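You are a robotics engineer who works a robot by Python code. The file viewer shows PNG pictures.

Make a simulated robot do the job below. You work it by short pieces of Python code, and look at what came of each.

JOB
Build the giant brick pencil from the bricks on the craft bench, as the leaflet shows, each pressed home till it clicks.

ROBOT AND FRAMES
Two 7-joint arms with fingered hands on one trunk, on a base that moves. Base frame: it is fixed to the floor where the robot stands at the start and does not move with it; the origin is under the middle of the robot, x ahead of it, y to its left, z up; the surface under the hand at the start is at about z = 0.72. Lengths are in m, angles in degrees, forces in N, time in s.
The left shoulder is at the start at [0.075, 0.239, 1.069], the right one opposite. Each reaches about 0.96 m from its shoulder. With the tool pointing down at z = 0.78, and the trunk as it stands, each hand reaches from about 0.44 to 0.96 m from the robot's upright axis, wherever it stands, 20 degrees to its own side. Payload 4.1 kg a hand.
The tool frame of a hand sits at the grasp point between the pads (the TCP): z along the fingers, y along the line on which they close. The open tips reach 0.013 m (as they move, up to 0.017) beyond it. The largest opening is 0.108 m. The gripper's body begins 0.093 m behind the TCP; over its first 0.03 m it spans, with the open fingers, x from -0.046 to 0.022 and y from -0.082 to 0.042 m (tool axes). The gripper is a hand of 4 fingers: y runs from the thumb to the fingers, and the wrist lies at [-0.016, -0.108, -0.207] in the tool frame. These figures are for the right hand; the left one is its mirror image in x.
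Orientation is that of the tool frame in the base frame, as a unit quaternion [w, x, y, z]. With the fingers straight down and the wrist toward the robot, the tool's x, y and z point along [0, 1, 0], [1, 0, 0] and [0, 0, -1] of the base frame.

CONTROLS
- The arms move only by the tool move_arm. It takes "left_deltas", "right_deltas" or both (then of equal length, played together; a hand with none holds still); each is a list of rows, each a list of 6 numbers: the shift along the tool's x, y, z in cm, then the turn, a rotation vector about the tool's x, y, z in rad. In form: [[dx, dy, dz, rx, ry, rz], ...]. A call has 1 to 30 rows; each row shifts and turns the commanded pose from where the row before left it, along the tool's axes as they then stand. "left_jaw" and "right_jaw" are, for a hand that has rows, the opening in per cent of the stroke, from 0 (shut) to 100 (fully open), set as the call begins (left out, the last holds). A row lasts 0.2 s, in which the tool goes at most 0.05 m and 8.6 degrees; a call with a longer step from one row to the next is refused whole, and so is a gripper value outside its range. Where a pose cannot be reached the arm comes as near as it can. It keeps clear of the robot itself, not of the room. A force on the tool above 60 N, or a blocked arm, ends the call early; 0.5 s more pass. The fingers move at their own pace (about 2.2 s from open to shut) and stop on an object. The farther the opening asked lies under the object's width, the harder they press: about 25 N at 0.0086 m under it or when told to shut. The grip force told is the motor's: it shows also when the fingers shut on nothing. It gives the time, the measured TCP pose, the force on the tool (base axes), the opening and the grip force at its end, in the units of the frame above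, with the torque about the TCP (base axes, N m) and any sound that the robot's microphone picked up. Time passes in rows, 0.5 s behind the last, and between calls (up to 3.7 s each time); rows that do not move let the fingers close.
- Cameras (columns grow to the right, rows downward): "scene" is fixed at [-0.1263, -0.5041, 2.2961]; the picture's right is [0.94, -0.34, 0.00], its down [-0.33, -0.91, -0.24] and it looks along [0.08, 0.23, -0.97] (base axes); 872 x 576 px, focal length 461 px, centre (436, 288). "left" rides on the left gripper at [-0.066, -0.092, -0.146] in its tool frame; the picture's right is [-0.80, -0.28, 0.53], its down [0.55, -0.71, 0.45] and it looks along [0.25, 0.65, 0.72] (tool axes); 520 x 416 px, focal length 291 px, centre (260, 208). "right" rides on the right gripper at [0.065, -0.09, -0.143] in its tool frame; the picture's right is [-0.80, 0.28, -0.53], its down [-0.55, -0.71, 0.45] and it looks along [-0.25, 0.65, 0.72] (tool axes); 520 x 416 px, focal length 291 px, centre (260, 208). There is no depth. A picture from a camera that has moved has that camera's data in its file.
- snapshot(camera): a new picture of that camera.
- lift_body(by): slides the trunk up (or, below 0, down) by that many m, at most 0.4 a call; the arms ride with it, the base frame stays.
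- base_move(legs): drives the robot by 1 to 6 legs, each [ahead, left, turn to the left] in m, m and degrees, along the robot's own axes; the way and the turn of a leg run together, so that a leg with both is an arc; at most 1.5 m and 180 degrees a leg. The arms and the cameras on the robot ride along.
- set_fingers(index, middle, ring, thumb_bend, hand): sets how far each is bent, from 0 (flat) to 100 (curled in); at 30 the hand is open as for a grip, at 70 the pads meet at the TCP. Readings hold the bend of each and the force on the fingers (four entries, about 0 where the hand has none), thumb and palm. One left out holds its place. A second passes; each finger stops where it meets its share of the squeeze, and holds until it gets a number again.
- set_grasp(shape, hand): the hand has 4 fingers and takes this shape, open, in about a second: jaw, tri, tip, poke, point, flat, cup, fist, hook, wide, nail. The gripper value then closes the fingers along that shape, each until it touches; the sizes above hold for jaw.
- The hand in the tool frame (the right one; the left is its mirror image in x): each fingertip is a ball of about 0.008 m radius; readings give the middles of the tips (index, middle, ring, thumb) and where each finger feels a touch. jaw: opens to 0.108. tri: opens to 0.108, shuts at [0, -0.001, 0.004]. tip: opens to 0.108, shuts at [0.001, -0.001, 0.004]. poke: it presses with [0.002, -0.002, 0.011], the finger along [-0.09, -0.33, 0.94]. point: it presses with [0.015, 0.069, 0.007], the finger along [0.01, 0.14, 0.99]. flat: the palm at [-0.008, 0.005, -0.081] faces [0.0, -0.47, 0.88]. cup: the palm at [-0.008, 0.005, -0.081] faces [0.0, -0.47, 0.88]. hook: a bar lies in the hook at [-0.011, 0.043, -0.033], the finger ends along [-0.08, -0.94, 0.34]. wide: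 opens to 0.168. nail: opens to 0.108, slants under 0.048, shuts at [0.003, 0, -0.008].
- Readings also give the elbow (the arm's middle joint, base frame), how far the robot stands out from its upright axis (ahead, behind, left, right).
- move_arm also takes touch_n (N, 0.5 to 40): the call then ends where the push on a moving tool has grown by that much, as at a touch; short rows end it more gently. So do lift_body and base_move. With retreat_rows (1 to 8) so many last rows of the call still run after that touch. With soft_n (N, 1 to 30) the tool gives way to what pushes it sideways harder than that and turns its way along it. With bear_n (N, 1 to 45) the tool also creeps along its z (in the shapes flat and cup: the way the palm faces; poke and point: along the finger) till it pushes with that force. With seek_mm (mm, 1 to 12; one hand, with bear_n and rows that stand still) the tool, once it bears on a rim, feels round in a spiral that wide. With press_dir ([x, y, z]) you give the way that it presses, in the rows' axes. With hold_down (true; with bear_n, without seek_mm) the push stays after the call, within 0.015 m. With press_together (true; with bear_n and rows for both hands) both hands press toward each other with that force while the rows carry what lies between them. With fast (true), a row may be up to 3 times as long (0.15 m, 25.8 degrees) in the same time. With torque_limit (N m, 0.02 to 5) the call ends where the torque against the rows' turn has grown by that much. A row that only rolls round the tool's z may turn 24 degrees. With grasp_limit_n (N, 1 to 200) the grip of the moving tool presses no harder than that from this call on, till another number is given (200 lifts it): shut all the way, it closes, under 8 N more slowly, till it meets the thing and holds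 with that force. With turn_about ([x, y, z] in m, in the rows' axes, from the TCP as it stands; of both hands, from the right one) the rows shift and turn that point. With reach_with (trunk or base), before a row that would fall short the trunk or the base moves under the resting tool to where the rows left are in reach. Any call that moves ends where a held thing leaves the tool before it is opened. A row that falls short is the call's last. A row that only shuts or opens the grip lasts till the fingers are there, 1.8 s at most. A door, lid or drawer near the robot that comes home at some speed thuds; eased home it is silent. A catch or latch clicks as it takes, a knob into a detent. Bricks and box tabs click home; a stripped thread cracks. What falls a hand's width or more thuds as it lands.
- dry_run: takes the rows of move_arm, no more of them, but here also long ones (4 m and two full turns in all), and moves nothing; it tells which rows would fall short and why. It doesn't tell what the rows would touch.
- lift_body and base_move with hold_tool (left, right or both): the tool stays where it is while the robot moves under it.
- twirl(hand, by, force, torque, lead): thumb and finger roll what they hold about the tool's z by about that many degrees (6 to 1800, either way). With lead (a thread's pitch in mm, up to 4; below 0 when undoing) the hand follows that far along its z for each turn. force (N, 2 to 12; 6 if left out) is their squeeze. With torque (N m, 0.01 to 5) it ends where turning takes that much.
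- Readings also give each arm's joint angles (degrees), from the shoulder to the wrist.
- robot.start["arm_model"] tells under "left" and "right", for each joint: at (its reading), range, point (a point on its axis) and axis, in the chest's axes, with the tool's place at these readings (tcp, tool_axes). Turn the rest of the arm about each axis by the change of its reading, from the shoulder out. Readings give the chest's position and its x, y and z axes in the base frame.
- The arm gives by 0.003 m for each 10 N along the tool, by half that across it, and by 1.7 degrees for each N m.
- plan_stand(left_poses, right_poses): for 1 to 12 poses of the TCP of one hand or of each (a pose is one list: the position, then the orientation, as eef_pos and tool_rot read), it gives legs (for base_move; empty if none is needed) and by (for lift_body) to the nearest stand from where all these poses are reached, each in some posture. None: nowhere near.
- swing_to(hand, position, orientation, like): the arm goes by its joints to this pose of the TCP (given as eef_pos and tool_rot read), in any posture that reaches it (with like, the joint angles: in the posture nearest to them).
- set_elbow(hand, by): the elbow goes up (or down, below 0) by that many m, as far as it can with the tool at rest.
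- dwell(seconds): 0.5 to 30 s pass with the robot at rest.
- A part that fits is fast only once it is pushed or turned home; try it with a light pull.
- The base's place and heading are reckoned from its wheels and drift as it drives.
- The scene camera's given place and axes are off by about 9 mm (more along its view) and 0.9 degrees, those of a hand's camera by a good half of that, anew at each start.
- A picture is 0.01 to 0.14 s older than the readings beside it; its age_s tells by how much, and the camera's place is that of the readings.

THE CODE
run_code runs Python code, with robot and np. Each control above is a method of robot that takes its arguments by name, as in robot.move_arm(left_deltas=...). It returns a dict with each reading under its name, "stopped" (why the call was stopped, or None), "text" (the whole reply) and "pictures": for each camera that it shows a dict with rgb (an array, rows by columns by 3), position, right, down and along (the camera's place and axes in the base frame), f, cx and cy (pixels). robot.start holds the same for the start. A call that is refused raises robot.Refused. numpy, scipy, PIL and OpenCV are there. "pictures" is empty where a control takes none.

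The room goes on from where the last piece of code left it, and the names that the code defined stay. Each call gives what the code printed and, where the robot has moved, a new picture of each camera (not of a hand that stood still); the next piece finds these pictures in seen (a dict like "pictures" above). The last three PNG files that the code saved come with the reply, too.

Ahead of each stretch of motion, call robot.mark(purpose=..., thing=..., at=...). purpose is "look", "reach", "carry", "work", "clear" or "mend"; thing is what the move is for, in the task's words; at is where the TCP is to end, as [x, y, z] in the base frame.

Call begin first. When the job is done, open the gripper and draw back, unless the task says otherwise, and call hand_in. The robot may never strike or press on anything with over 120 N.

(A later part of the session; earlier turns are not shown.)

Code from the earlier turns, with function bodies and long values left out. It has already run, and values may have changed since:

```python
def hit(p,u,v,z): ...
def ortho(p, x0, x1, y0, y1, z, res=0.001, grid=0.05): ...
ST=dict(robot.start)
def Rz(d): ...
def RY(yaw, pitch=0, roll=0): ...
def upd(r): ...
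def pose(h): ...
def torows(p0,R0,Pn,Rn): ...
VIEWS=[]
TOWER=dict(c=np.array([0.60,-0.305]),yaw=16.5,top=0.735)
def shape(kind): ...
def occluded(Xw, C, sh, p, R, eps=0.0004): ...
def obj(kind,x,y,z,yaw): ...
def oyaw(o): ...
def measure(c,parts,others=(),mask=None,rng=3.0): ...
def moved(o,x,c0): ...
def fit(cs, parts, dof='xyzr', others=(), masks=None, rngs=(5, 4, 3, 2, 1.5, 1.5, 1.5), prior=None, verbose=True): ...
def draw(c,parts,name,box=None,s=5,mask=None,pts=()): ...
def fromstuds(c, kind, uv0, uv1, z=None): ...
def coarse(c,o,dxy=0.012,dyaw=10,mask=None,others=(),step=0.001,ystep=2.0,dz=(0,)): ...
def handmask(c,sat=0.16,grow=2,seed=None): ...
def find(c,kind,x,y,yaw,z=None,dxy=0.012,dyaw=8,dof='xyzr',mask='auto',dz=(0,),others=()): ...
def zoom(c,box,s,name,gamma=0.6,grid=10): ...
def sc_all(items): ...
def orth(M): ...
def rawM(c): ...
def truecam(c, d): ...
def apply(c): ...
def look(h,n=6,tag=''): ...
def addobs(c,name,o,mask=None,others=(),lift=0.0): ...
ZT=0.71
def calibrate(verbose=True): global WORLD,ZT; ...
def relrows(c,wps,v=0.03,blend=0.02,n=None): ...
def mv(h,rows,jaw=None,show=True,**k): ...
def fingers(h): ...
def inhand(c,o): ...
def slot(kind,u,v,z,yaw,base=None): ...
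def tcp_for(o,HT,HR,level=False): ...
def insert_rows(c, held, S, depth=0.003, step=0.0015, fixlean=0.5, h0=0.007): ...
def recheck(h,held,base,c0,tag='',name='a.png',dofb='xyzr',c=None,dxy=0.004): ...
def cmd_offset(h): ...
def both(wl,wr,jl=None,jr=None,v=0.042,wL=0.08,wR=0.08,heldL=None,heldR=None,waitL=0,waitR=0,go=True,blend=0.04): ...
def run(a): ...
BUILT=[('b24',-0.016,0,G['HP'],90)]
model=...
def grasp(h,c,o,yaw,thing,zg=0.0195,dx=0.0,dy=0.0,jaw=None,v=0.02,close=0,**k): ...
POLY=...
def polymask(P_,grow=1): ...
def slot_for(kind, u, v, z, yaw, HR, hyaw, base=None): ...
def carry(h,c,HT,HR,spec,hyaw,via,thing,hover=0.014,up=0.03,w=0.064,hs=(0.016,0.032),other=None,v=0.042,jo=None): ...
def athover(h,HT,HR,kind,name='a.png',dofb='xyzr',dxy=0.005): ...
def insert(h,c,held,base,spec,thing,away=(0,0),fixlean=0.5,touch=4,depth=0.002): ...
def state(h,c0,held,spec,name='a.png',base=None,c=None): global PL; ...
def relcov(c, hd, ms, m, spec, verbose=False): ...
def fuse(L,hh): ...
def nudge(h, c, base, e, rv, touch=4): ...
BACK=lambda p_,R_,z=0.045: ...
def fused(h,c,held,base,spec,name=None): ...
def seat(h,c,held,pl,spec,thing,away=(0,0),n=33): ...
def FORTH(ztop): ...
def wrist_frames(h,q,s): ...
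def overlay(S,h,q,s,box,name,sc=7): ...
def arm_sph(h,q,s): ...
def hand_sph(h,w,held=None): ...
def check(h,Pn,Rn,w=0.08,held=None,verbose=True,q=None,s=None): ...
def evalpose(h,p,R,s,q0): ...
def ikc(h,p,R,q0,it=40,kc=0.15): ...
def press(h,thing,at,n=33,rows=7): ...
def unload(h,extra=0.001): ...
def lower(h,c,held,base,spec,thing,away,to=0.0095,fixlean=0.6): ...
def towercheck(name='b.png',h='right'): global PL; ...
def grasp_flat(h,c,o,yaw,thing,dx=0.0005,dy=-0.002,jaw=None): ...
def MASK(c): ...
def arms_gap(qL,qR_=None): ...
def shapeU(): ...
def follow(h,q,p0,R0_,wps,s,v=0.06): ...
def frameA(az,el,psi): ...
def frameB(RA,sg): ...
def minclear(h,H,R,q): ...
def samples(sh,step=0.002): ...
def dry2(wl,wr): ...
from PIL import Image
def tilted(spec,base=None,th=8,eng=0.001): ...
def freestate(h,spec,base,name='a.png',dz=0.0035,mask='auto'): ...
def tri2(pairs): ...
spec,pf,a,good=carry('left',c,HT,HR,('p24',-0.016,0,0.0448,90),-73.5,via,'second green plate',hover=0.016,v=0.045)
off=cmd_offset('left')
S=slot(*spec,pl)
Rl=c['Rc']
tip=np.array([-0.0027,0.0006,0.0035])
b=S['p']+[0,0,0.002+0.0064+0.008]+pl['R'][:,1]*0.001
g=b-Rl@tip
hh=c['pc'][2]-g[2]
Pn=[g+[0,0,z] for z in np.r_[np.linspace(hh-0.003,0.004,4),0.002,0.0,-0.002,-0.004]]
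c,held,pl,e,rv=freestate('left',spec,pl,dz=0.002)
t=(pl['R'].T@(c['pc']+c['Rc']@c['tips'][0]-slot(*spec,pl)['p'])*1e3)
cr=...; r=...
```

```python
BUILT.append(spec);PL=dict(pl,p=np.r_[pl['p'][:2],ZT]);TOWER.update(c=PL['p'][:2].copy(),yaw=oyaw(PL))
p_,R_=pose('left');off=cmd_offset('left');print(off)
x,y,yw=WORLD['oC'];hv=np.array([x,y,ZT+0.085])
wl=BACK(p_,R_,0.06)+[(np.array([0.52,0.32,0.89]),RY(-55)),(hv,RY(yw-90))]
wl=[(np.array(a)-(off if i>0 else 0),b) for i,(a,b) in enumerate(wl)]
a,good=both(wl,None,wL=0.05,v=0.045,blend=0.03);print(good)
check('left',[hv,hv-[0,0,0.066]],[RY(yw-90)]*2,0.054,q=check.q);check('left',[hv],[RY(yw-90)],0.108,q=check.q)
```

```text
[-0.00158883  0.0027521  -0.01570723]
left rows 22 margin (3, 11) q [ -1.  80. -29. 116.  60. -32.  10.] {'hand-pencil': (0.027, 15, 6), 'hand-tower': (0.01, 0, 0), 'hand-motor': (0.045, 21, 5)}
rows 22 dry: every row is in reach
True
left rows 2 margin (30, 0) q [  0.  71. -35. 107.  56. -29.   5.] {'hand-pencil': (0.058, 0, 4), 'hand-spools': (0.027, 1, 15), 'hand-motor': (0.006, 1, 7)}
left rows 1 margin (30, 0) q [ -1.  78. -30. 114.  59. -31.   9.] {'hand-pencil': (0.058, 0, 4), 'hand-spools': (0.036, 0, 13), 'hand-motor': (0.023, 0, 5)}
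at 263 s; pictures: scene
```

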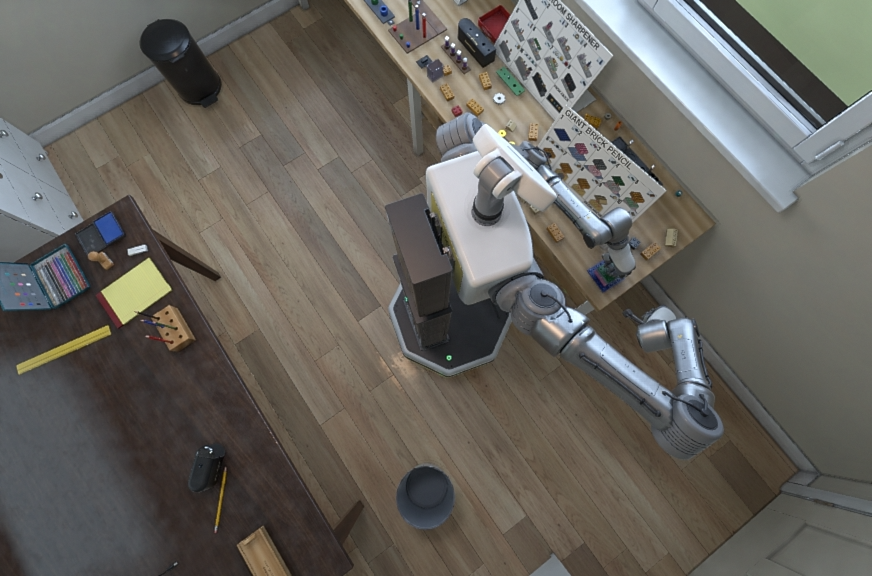

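```python
wl=BACK(p_,R_,0.06)+[(np.array([0.485,0.33,0.895]),RY(-58)),(hv,RY(yw-90))]
wl=[(np.array(a)-(off if i>0 else 0),b) for i,(a,b) in enumerate(wl)]
a,good=both(wl,None,wL=0.05,v=0.045,blend=0.03);print(good)
if good:
    robot.mark(purpose='reach',thing='orange brick',at=list(hv));r=run(a)
    r=upd(robot.set_grasp(shape='tri',hand='left'));fingers('left')
    cr,ms=towercheck()
    c=look('left',8,'oC');o=find(c,'b24',x,y,yw);draw(c,[o],'a.png',box=(60,60,460,416),s=2.5)
```

```text
left rows 22 margin (3, 10) q [ -1.  80. -30. 116.  60. -31.  11.] {'hand-pencil': (0.045, 19, 4), 'hand-tower': (0.01, 0, 0), 'hand-motor': (0.045, 21, 5)}
rows 22 dry: every row is in reach
True
left t 271.2 p [0.5643 0.3132 0.8122] yaw -27.6 tilt [0.7 0.4] F [0.4, -1.0, 0.2] M [0.01, -0.03, -0.01] w 0.0002 g 0.0 stop None ["left joints allow a turn about the tool's z of: [190.0, -260.0]"]
   q [-6.5, 66.9, -14.1, 115.3, 60.3, -46.1, -0.8] elbow [0.1451, 0.4421, 1.0794] chest [0.0772, -0.1475, 1.2385]
    {'bend': [31.0, 37.0, 95.0, 31.0], 'finger forces': [0.0, 0.0, 0.0, 0.1, 0.0, 0.1], 'fingertips': [[-0.009, 0.0595, 0.0046], [0.0097, 0.0531, 0.0045], [0.0273, -0.0067, -0.0595], [0.0077, -0.0568, 0.0036]], 'touch': [[-0.0059, -0.001, 0.0103], None, None, None]}
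p66 [ 0.5905 -0.2921  0.7218] yaw 11.19 lean [0. 0.] inl 337/531 rms 0.31 sd [0.2  0.2  0.42 0.12]
b24 [0.5634 0.3138 0.7205] yaw 62.84 lean [0. 0.] inl 341/345 rms 0.23 sd [0.17 0.05 0.34 0.12]
at 274 s; pictures: scene, left, b.png, a.png
```

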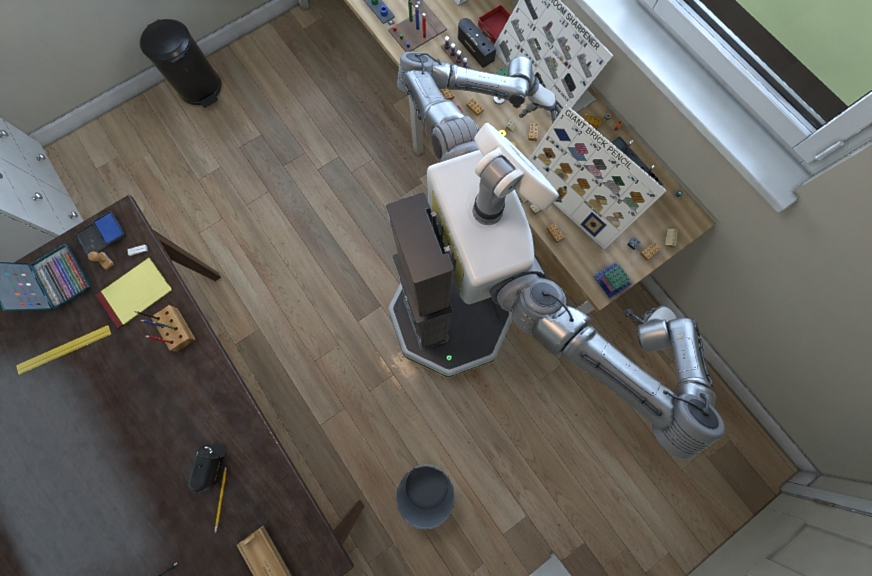

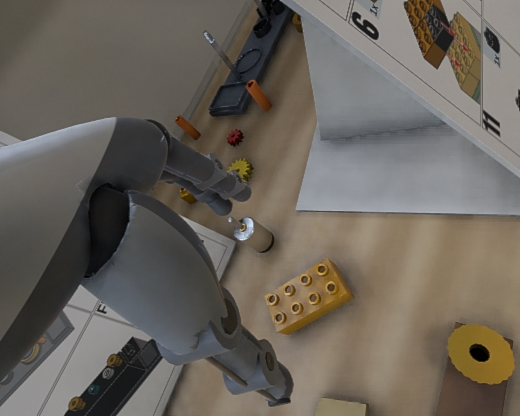

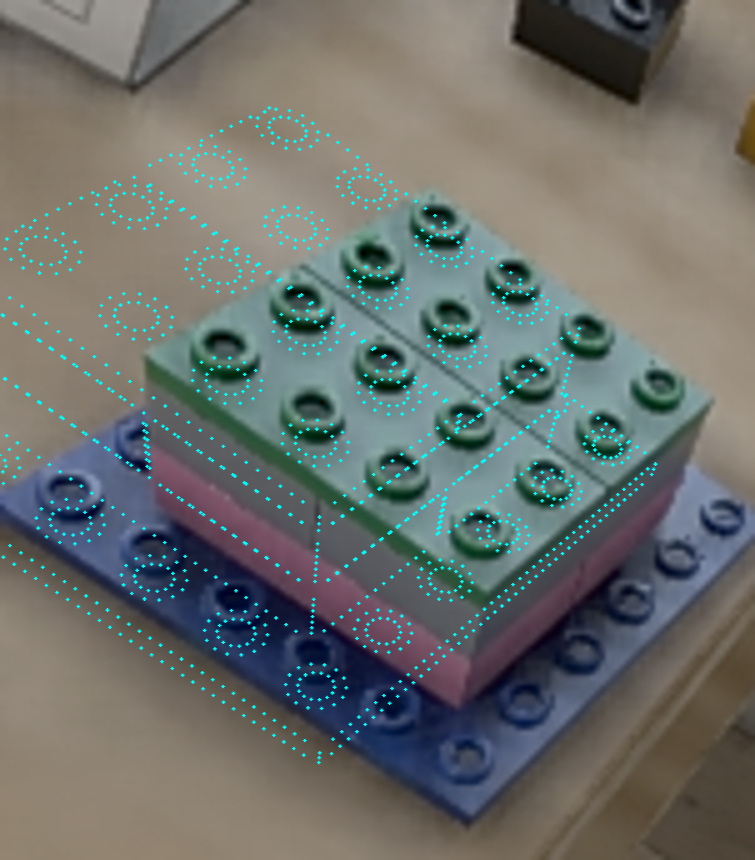

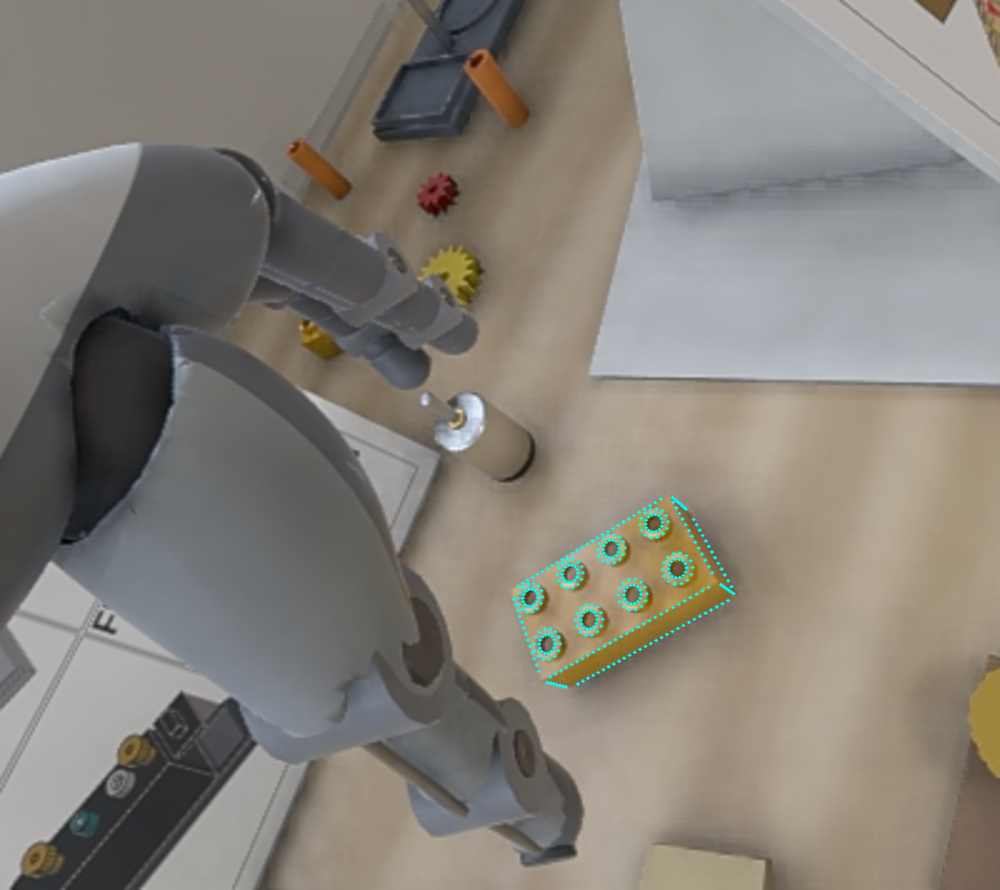

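```python
cr=look('right',8,'park');pl0=dict(PL,p=PL['p']+[0.008,-0.028,0])
ms=coarse(cr,model(pl0),0.012,8,step=0.001,ystep=1);ms=fit(cr,ms,'xyzr',rngs=(3,2,1.5,1.5));draw(cr,ms,'b.png')
PL=dict(ms[0],p=np.r_[ms[0]['p'][:2],ZT]);TOWER.update(c=PL['p'][:2].copy(),yaw=oyaw(PL),top=ZT+0.0512+0.0044)
zoom(cr,(0,40,280,330),3,'a.png',gamma=0.7,grid=20)
Image.fromarray(ortho(cr,0.48,0.72,-0.42,-0.20,ZT,res=0.00025,grid=0.02)).save('c.png')
print([(PL['p']+PL['R']@[a*0.048,b*0.048,0]).round(4) for a in(-1,1) for b in (-1,1)])
```

```text
p66 [ 0.6011 -0.317   0.7212] yaw 11.52 lean [0. 0.] inl 1204/1331 rms 0.26 sd [0.08 0.08 0.17 0.05]
[array([ 0.5637, -0.3736,  0.7208]), array([ 0.5445, -0.2796,  0.7208]), array([ 0.6577, -0.3545,  0.7208]), array([ 0.6386, -0.2604,  0.7208])]
at 277 s; pictures: b.png, a.png, c.png
```

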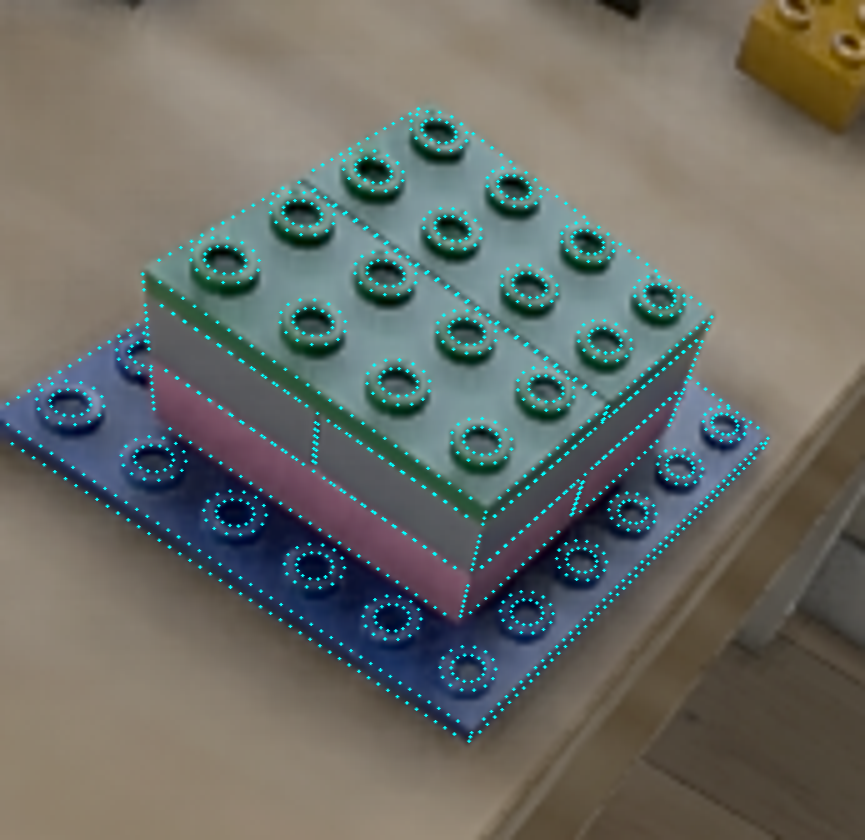

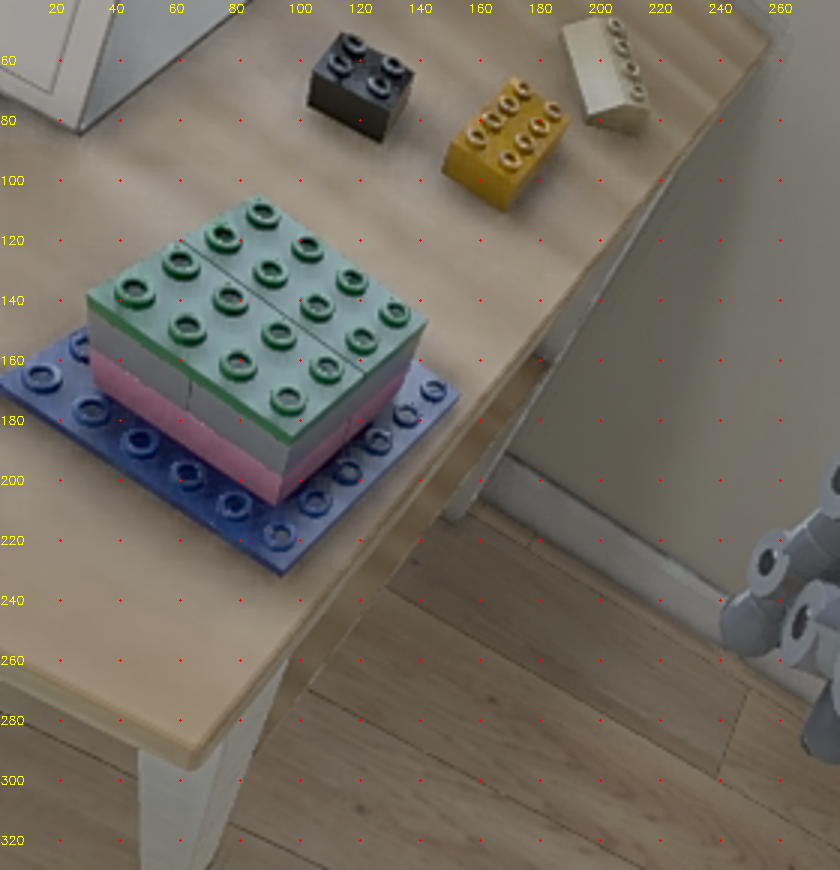

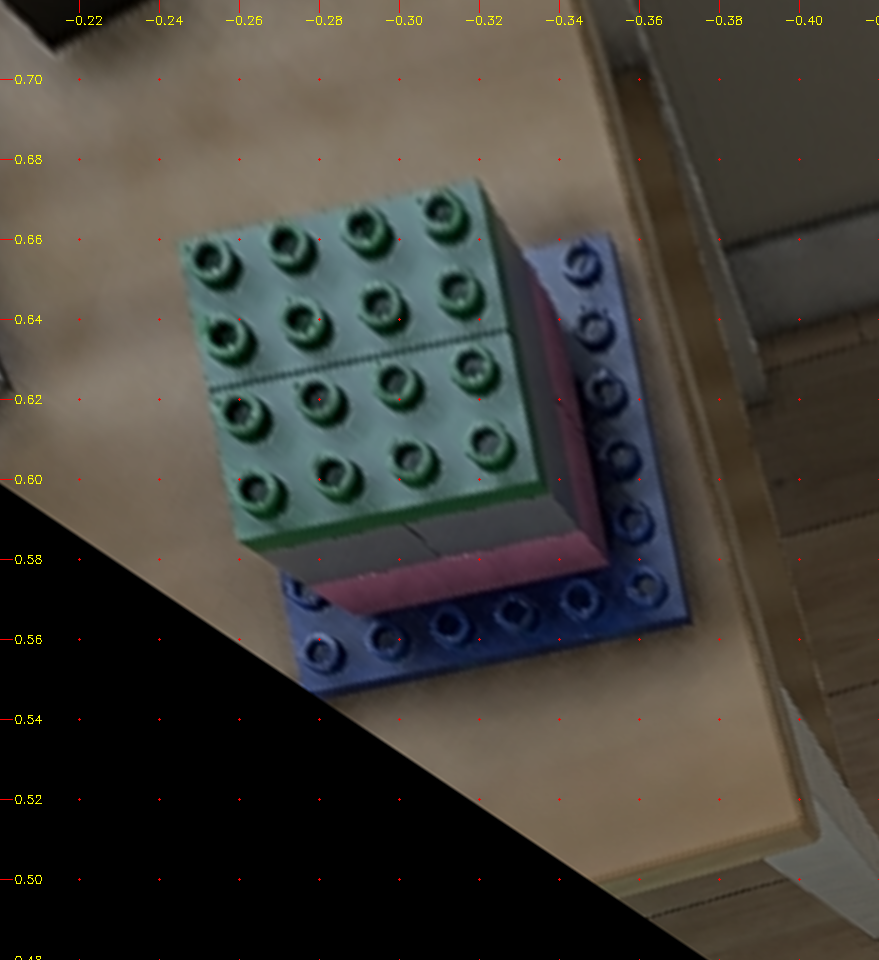

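```python
c=look('left',8,'oC');o=find(c,'b24',x,y,yw)
b=hit(c,263,242,ZT+0.003);print('motor base',b)
for uv in ((244.8,228),(230.4,219)):
    zs=np.arange(0.73,0.80,0.001);z=zs[np.argmin([np.linalg.norm(hit(c,*uv,z)[:2]-b[:2]) for z in zs])];print(z,hit(c,*uv,z))
Rg=RY(oyaw(o)-90);g=o['p']+[0,0,0.0195];print('motor in tool',Rg.T@(b-g))
```

```text
b24 [0.5635 0.3138 0.7205] yaw 62.86 lean [0. 0.] inl 343/347 rms 0.23 sd [0.17 0.05 0.34 0.12]
motor base [0.63928374 0.29822573 0.72383078]
0.758 [0.63905746 0.29675745 0.758     ]
0.779 [0.63971359 0.29726993 0.779     ]
motor in tool [0.02073579 0.07454664 0.01613193]
at 279 s; pictures: none, as the robot has not moved
```

```python
c,held,HT,HR=grasp('left',c,o,oyaw(o)-90,'orange brick',jaw=46,v=0.016,grasp_limit_n=200)
via=[(c['pc']+[0,0,0.06],-27),((0.49,0.335,0.885),-58)]+FORTH(TOWER['top'])
spec,pf,a,good=carry('left',c,HT,HR,('b24',0,0.016,0.0512,0),-78,via,'orange brick',hover=0.012,w=0.032,hs=(0.032,0.016),v=0.045);print(good,pf)
```

```text
left t 282.5 p [0.5621 0.3147 0.7411] yaw -27.1 tilt [0.2 0.3] F [-0.4, 0.5, -0.2] M [-0.03, 0.0, -0.02] w 0.0281 g 25.0 stop None ["left joints allow a turn about the tool's z of: [190.0, -250.0]"]
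   q [-5.6, 60.4, -19.2, 107.2, 56.8, -41.2, -5.6] elbow [0.1434, 0.4187, 1.0389] chest [0.0772, -0.1476, 1.2385]
    {'bend': [62.0, 61.0, 96.0, 58.0], 'finger forces': [6.0, 5.7, 0.0, 0.0, 11.7, 0.0], 'fingertips': [[-0.0091, 0.0184, 0.0038], [0.0098, 0.0197, 0.004], [0.0275, -0.0069, -0.0616], [0.0015, -0.023, 0.0031]], 'touch': [[-0.0091, 0.0142, 0.0045], [0.0094, 0.0139, 0.0037], None, [0.0011, -0.018, 0.0027]]}
b24 [0.5607 0.3157 0.7212] yaw 61.11 lean [-0.48 -0.17] inl 220/239 rms 0.25 sd [0.24 0.05 0.33 0.29 0.3  0.2 ]
  in hand [ 0.4 -2.2 19.3] z axis [-0.09 -0.68] x axis angle 1.79
left rows 23 margin (4, 10) q [ 46.  14. -64.  96.  45. -61.   3.] {'hand-pencil': (0.044, 8, 25), 'hand-tower': (0.008, 22, 23), 'hand-spools': (0.033, 0, 14), 'hand-motor': (0.018, 0, 6)}
rows 23 dry: every row is in reach
True [ 0.59803823 -0.30354605  0.79129359]
at 284 s; pictures: scene, left, a.png
```

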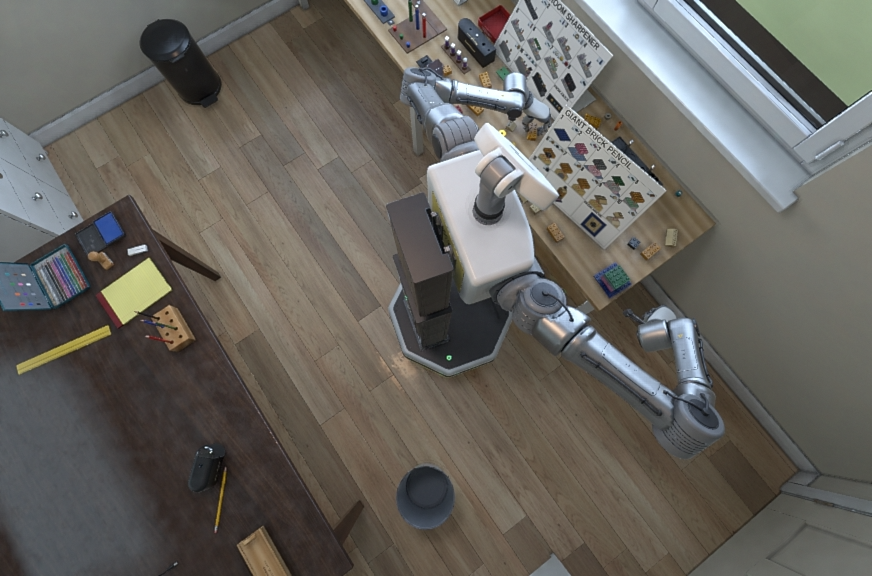

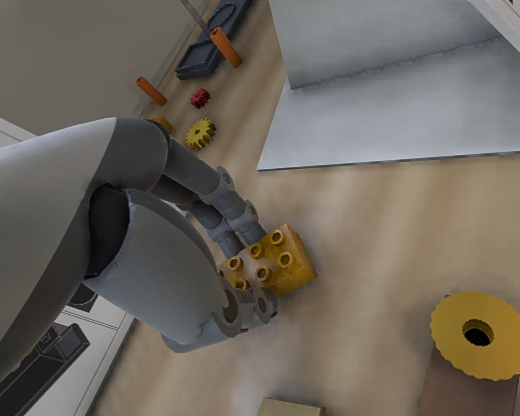

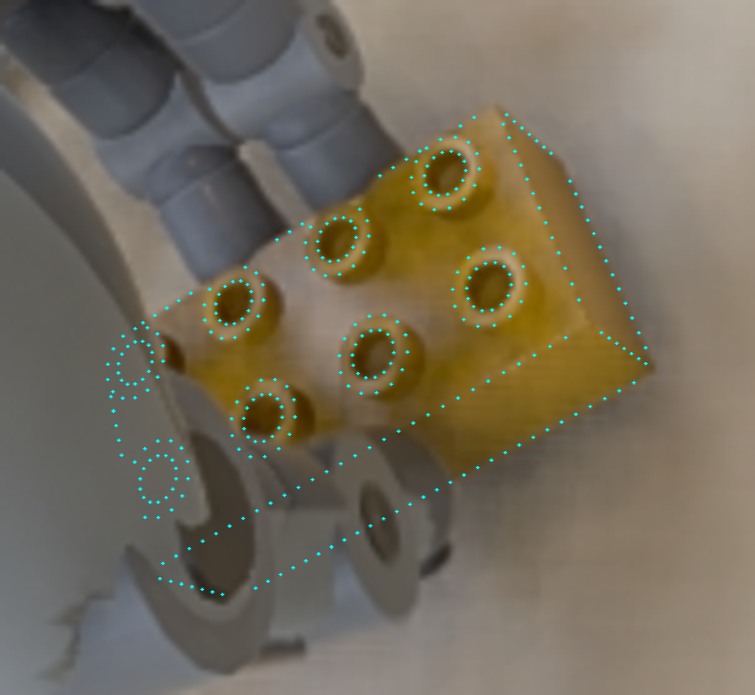

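```python
POLY[('left',29)]=[(0,140),(125,116),(165,122),(175,138),(200,158),(228,168),(240,197),(251,199),(260,214),(262,226),(269,233),(232,256),(222,244),(210,234),(216,262),(223,277),(236,288),(250,287),(263,285),(276,295),(279,313),(266,329),(245,338),(200,352),(168,355),(150,325),(85,285),(0,385)]
def MASK(c):
    nail=ST[c['hand']+'_shape']=='nail';ks=[k for k in POLY if k[0]==c['hand'] and abs(k[1]-c.get('w',0.108)*1000)<5 and (k[1]==27)==nail]
    if ks:return polymask(POLY[min(ks,key=lambda k:abs(k[1]-c['w']*1000))])
    return handmask(c)
robot.mark(purpose='carry',thing='orange brick',at=list(pf));r=run(a);fingers('left')
c,held,pl=athover('left',HT,HR,'b24')
```

```text
left t 290.2 p [ 0.5991 -0.3043  0.8038] yaw -76.3 tilt [-0.1  0.1] F [-0.6, 0.5, -0.2] M [-0.01, 0.01, 0.01] w 0.0239 g 25.0 stop None ["left joints allow a turn about the tool's z of: [110.0, -70.0]"]
   q [42.1, 11.2, -60.0, 96.3, 42.6, -64.9, -0.3] elbow [0.4233, 0.105, 0.9656] chest [0.0781, -0.1505, 1.2381]
    {'bend': [62.0, 62.0, 100.0, 57.0], 'finger forces': [11.3, 11.4, 0.1, 0.0, 22.6, 0.0], 'fingertips': [[-0.0089, 0.018, 0.0036], [0.009, 0.0193, 0.0038], [0.0274, -0.0045, -0.0709], [0.0016, -0.0237, 0.0025]], 'touch': [[-0.009, 0.0141, 0.0042], [0.009, 0.0143, 0.0047], None, [-0.0003, -0.0177, 0.0018]]}
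b24 [ 0.5996 -0.3005  0.7856] yaw 11.88 lean [0.15 0.56] inl 200/215 rms 0.25 sd [0.17 0.18 0.34 0.35 0.28 0.2 ]
  in hand [ 0.1 -3.5 18.5] z axis [ 0.39 -0.44] x axis angle 1.88
p66 [ 0.6013 -0.3197  0.7198] yaw 11.39 lean [0. 0.] inl 713/869 rms 0.30 sd [0.06 0.07 0.17 0.05]
  rel to base mm [ 2.1 19.2 65.8] yaw 0.50 pc [ 0.6003 -0.3039  0.8041]
at 291 s; pictures: scene, left, a.png
```

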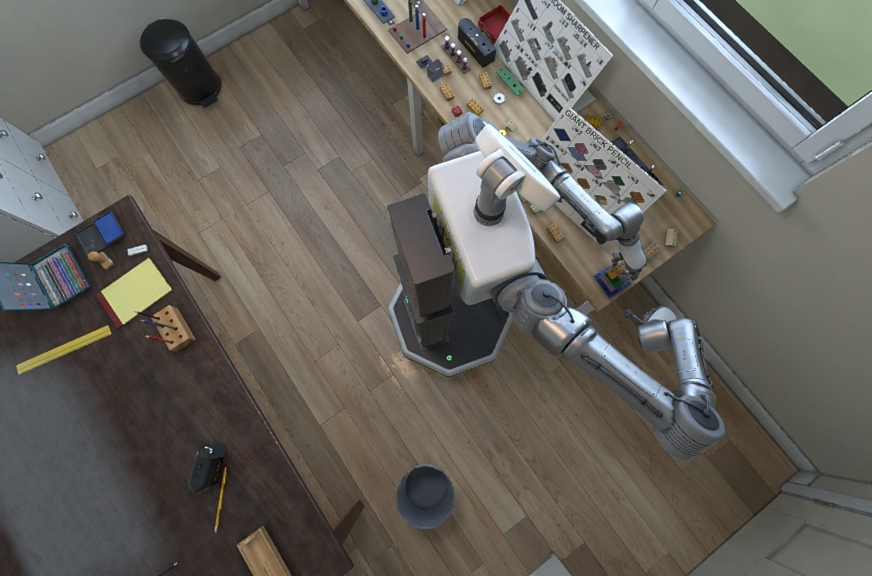

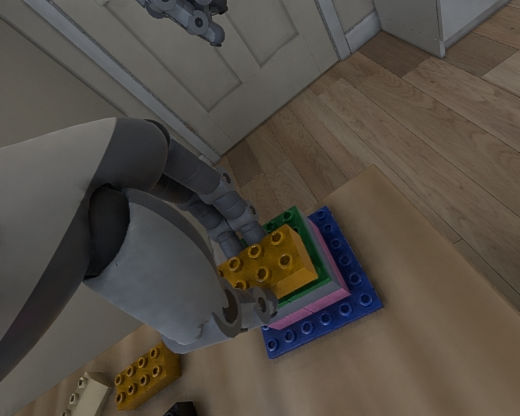

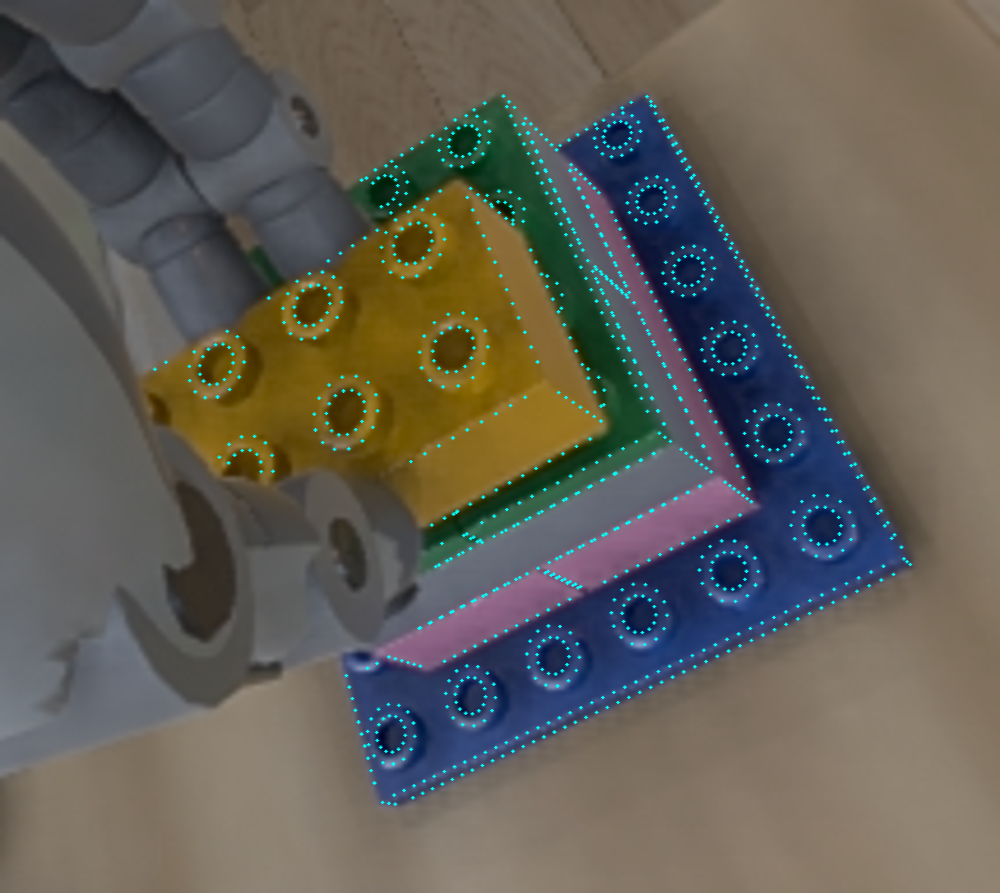

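```python
c,held,pl,clk=seat('left',c,held,pl,spec,'orange brick');print('click',clk)
```

```text
fused off slot mm [ 2.73  2.41 13.38] deg [-0.5  0.1  0.5] [[2.2, 3.4, 14.6], [3.5, 2.9, 12.7]]
  correction mm [ -2.2  -2.9 -13.4] deg [ 0.26  0.02 -0.53]
left t 295.3 p [ 0.5991 -0.3065  0.7936] yaw -77.1 tilt [-0.   0.1] F [0.2, -1.0, 0.3] M [-0.02, -0.02, 0.02] w 0.0239 g 24.4 stop stopped in row 9 (left hand): the force on the tool changed by as much as was asked; the commanded pose now lies on the row's line, as far along as the tool got ["left joints allow a turn about the tool's z of: [110.0, -60.0]", "stopped in row 9 (left hand): the force on the tool changed by as much as was asked; the commanded pose now lies on the row's line, as far along as the tool got"]
   q [41.9, 10.7, -60.7, 94.8, 42.9, -63.8, -1.5] elbow [0.423, 0.1012, 0.9669] chest [0.078, -0.1505, 1.238]
b24 [ 0.5975 -0.303   0.7759] yaw 10.19 lean [0.32 0.48] inl 203/221 rms 0.25 sd [0.17 0.19 0.34 0.36 0.29 0.22]
  in hand [-0.1 -3.3 18.7] z axis [ 0.52 -0.48] x axis angle 2.59
p66 [ 0.6005 -0.3185  0.7213] yaw 10.38 lean [0. 0.] inl 644/837 rms 0.29 sd [0.06 0.07 0.16 0.05]
  off slot mm [-0.2 -0.2  3.4] deg [-0.4  0.4 -0.2] pc [ 0.5983 -0.3063  0.7946]
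  fused off slot mm [-0.11 -0.25  3.33] deg [-0.4  0.3 -0. ] [[-0.1, -0.1, 3.4], [1.1, 0.7, 1.9]]
left t 300.0 p [ 0.5988 -0.3087  0.7869] yaw -77.3 tilt [-0.5  0.3] F [-0.3, 3.0, 31.4] M [0.01, 0.03, -0.01] w 0.0259 g 24.8 stop None ["left joints allow a turn about the tool's z of: [100.0, -60.0]", 'heard: click']
   q [41.5, 10.2, -61.0, 93.3, 42.7, -62.0, -2.6] elbow [0.4223, 0.1001, 0.9618] chest [0.0755, -0.1497, 1.2384]
    {'bend': [65.0, 65.0, 100.0, 56.0], 'finger forces': [18.5, 11.9, 0.0, 0.0, 28.7, 0.0], 'fingertips': [[-0.0095, 0.0154, 0.0025], [0.0102, 0.0172, 0.0016], [0.0274, -0.0045, -0.0709], [0.0022, -0.0248, 0.0023]], 'touch': [[-0.0088, 0.0132, 0.0063], [0.0102, 0.0125, 0.0013], None, [0.0009, -0.0204, 0.0036]]}
b24 [ 0.5982 -0.3035  0.7722] yaw 10.15 lean [0.18 1.51] inl 165/182 rms 0.26 sd [0.22 0.26 0.41 0.53 0.28 0.22]
  in hand [ 0.4 -4.8 14.8] z axis [ 0.9  -0.73] x axis angle 2.62
p66 [ 0.6012 -0.3184  0.7214] yaw 10.52 lean [0. 0.] inl 654/833 rms 0.26 sd [0.06 0.06 0.15 0.05]
  off slot mm [-0.2 -0.8 -0.4] deg [-1.4  0.4 -0.4] pc [ 0.5988 -0.3081  0.7871]
click True
at 300 s; pictures: scene, left, a.png
```

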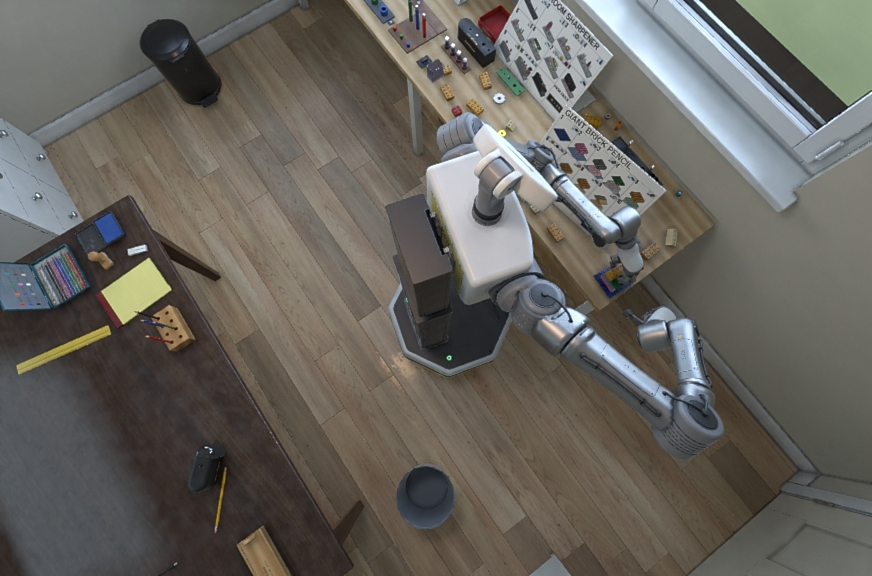

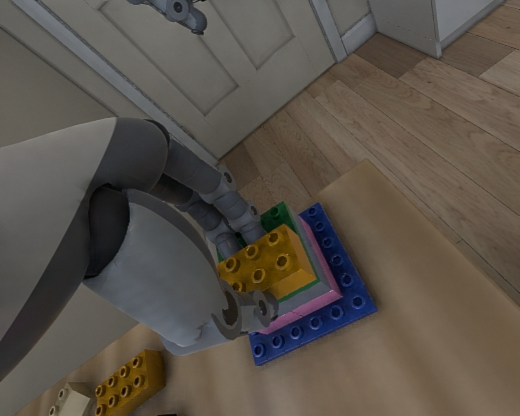

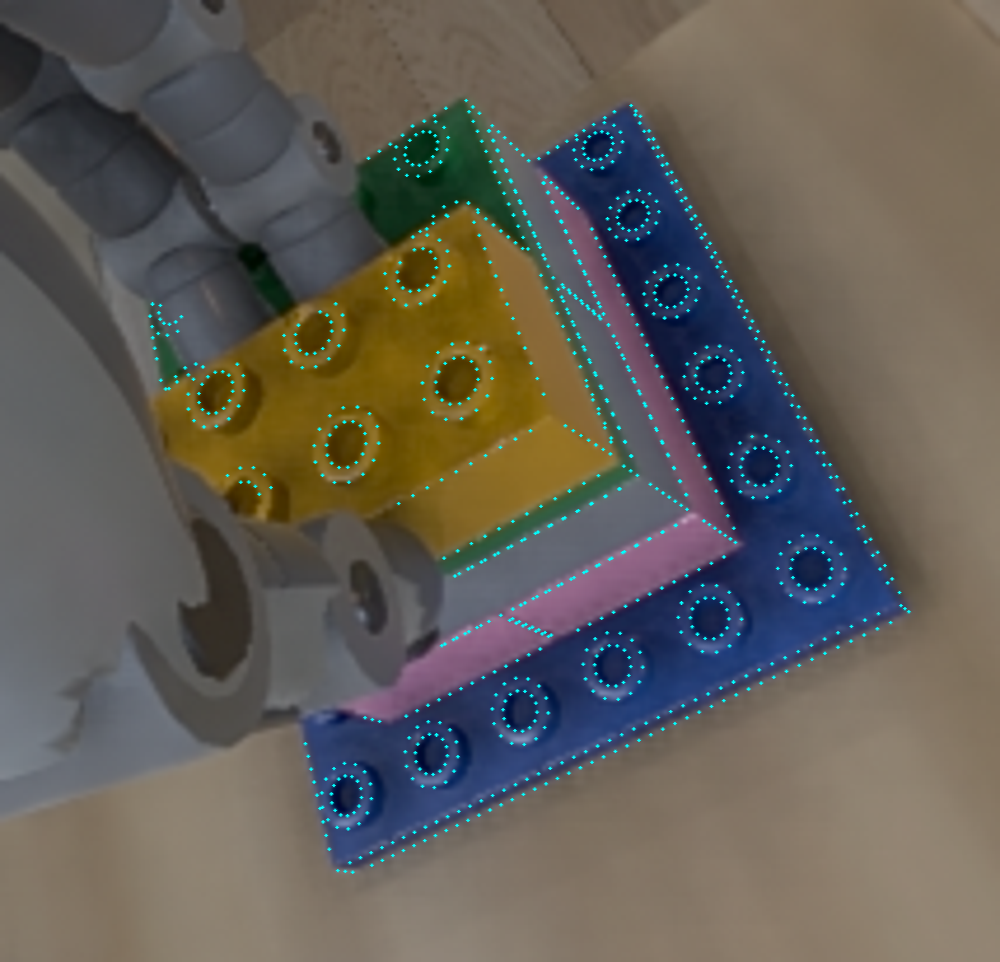

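```python
BUILT.append(spec)
r=unload('left');c=look('left',4,'slide')
tgt=np.array([0.598,-0.287,pl['p'][2]]);Q=Rz(14.5-oyaw(pl));pn=tgt+Q@(c['pc']-pl['p'])
robot.mark(purpose='mend',thing='the pencil on its base plate',at=list(pn))
r=mv('left',relrows(c,[(pn,Q@c['Rc'])],n=5));fingers('left')
PL=dict(pl,p=np.r_[tgt[:2],ZT],R=Q@pl['R']);cr,ms=towercheck()
```

```text
unload 0.0163
left t 303.4 p [ 0.5974 -0.3073  0.788 ] yaw -77.3 tilt [0.1 0.1] F [0.2, 0.2, 1.3] M [-0.08, -0.03, 0.01] w 0.0247 g 24.1 stop None ["left joints allow a turn about the tool's z of: [100.0, -60.0]"]
   q [41.6, 10.6, -61.0, 94.3, 42.8, -63.2, -2.0] elbow [0.4194, 0.1037, 0.9652] chest [0.0778, -0.1499, 1.2382]
left t 305.3 p [ 0.5952 -0.275   0.7889] yaw -73.2 tilt [ 0.1 -0.1] F [0.7, -0.5, 0.5] M [-0.07, -0.01, 0.0] w 0.0242 g 24.8 stop None ["left joints allow a turn about the tool's z of: [180.0, -70.0]"]
   q [38.5, 13.9, -59.9, 99.3, 39.7, -64.7, 1.8] elbow [0.4099, 0.1291, 0.9537] chest [0.0776, -0.1497, 1.2384]
    {'bend': [64.0, 63.0, 100.0, 58.0], 'finger forces': [11.6, 11.6, 0.0, 0.1, 23.1, 0.0], 'fingertips': [[-0.0093, 0.0165, 0.0025], [0.0099, 0.0178, 0.0036], [0.0274, -0.0045, -0.0709], [0.0024, -0.0246, 0.0033]], 'touch': [[-0.0094, 0.0118, 0.0023], [0.0103, 0.0125, 0.003], None, [0.0012, -0.0188, 0.0028]]}
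p66 [ 0.5967 -0.2864  0.72  ] yaw 14.90 lean [0. 0.] inl 1062/1182 rms 0.26 sd [0.09 0.1  0.17 0.06]
at 306 s; pictures: scene, left, b.png
```

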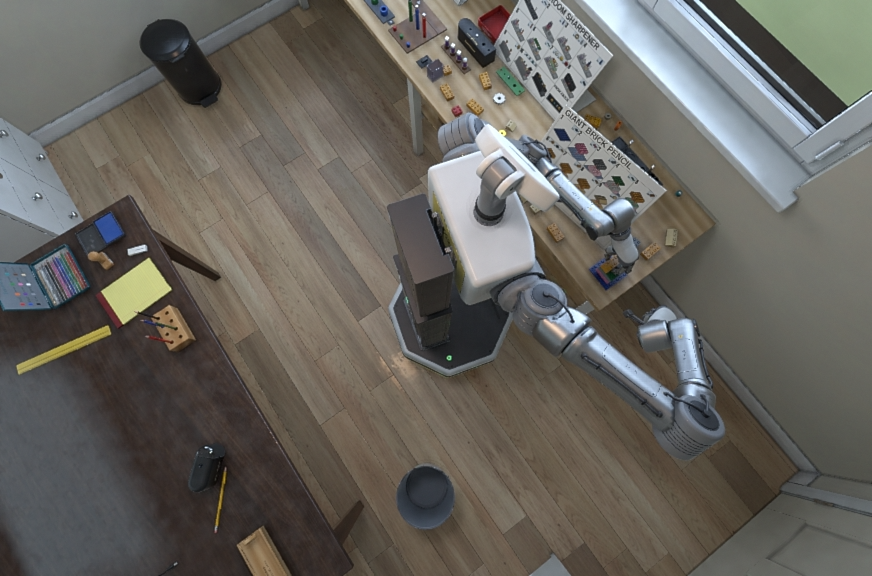

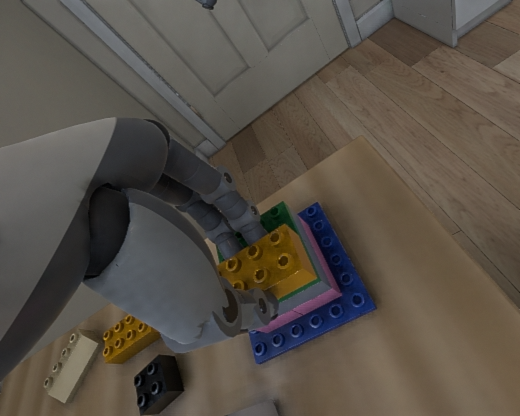

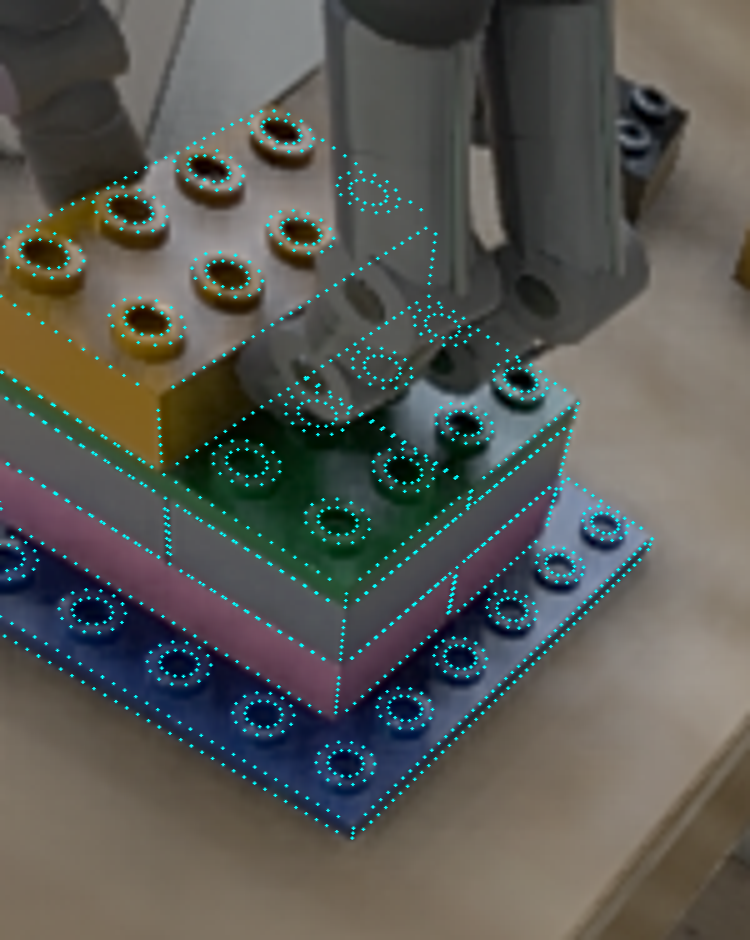

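```python
va=[v for v in VIEWS if v['tag']=='g2 held' and v['tcp'][1]>0.6][-1];vb=[v for v in VIEWS if v['tag']=='g2 over'][-1];vc=[v for v in VIEWS if v['tag']=='g2 nail'][-1];vd=[v for v in VIEWS if v['tag']=='green2'][-1]
print(hit(va,140,347,ZT+0.0236))
x0,y0,_=hit(va,140,347,ZT+0.0236)
o22=find(va,'b22',x0,y0,0,dyaw=30,mask=None);o22b=find(vb,'b22',*o22['p'][:2],oyaw(o22),mask=None,dxy=0.005,dyaw=4)
draw(va,[o22],'a.png',box=(0,250,260,416),s=4);draw(vb,[o22b],'b.png',box=(0,250,260,416),s=4)
sc=robot.snapshot(camera='scene')['pictures']['scene'];Image.fromarray(sc['rgb']).crop((400,30,500,130)).resize((1000,1000),Image.BICUBIC).save('c.png')
```

```text
[0.34519293 0.6797787  0.74443078]
b22 [0.3461 0.6843 0.7204] yaw 1.64 lean [0. 0.] inl 165/178 rms 0.24 sd [0.07 0.44 0.35 0.2 ]
b22 [0.3471 0.6877 0.7192] yaw 1.90 lean [0. 0.] inl 180/192 rms 0.31 sd [0.08 1.08 0.56 0.29]
at 308 s; pictures: a.png, b.png, c.png
```

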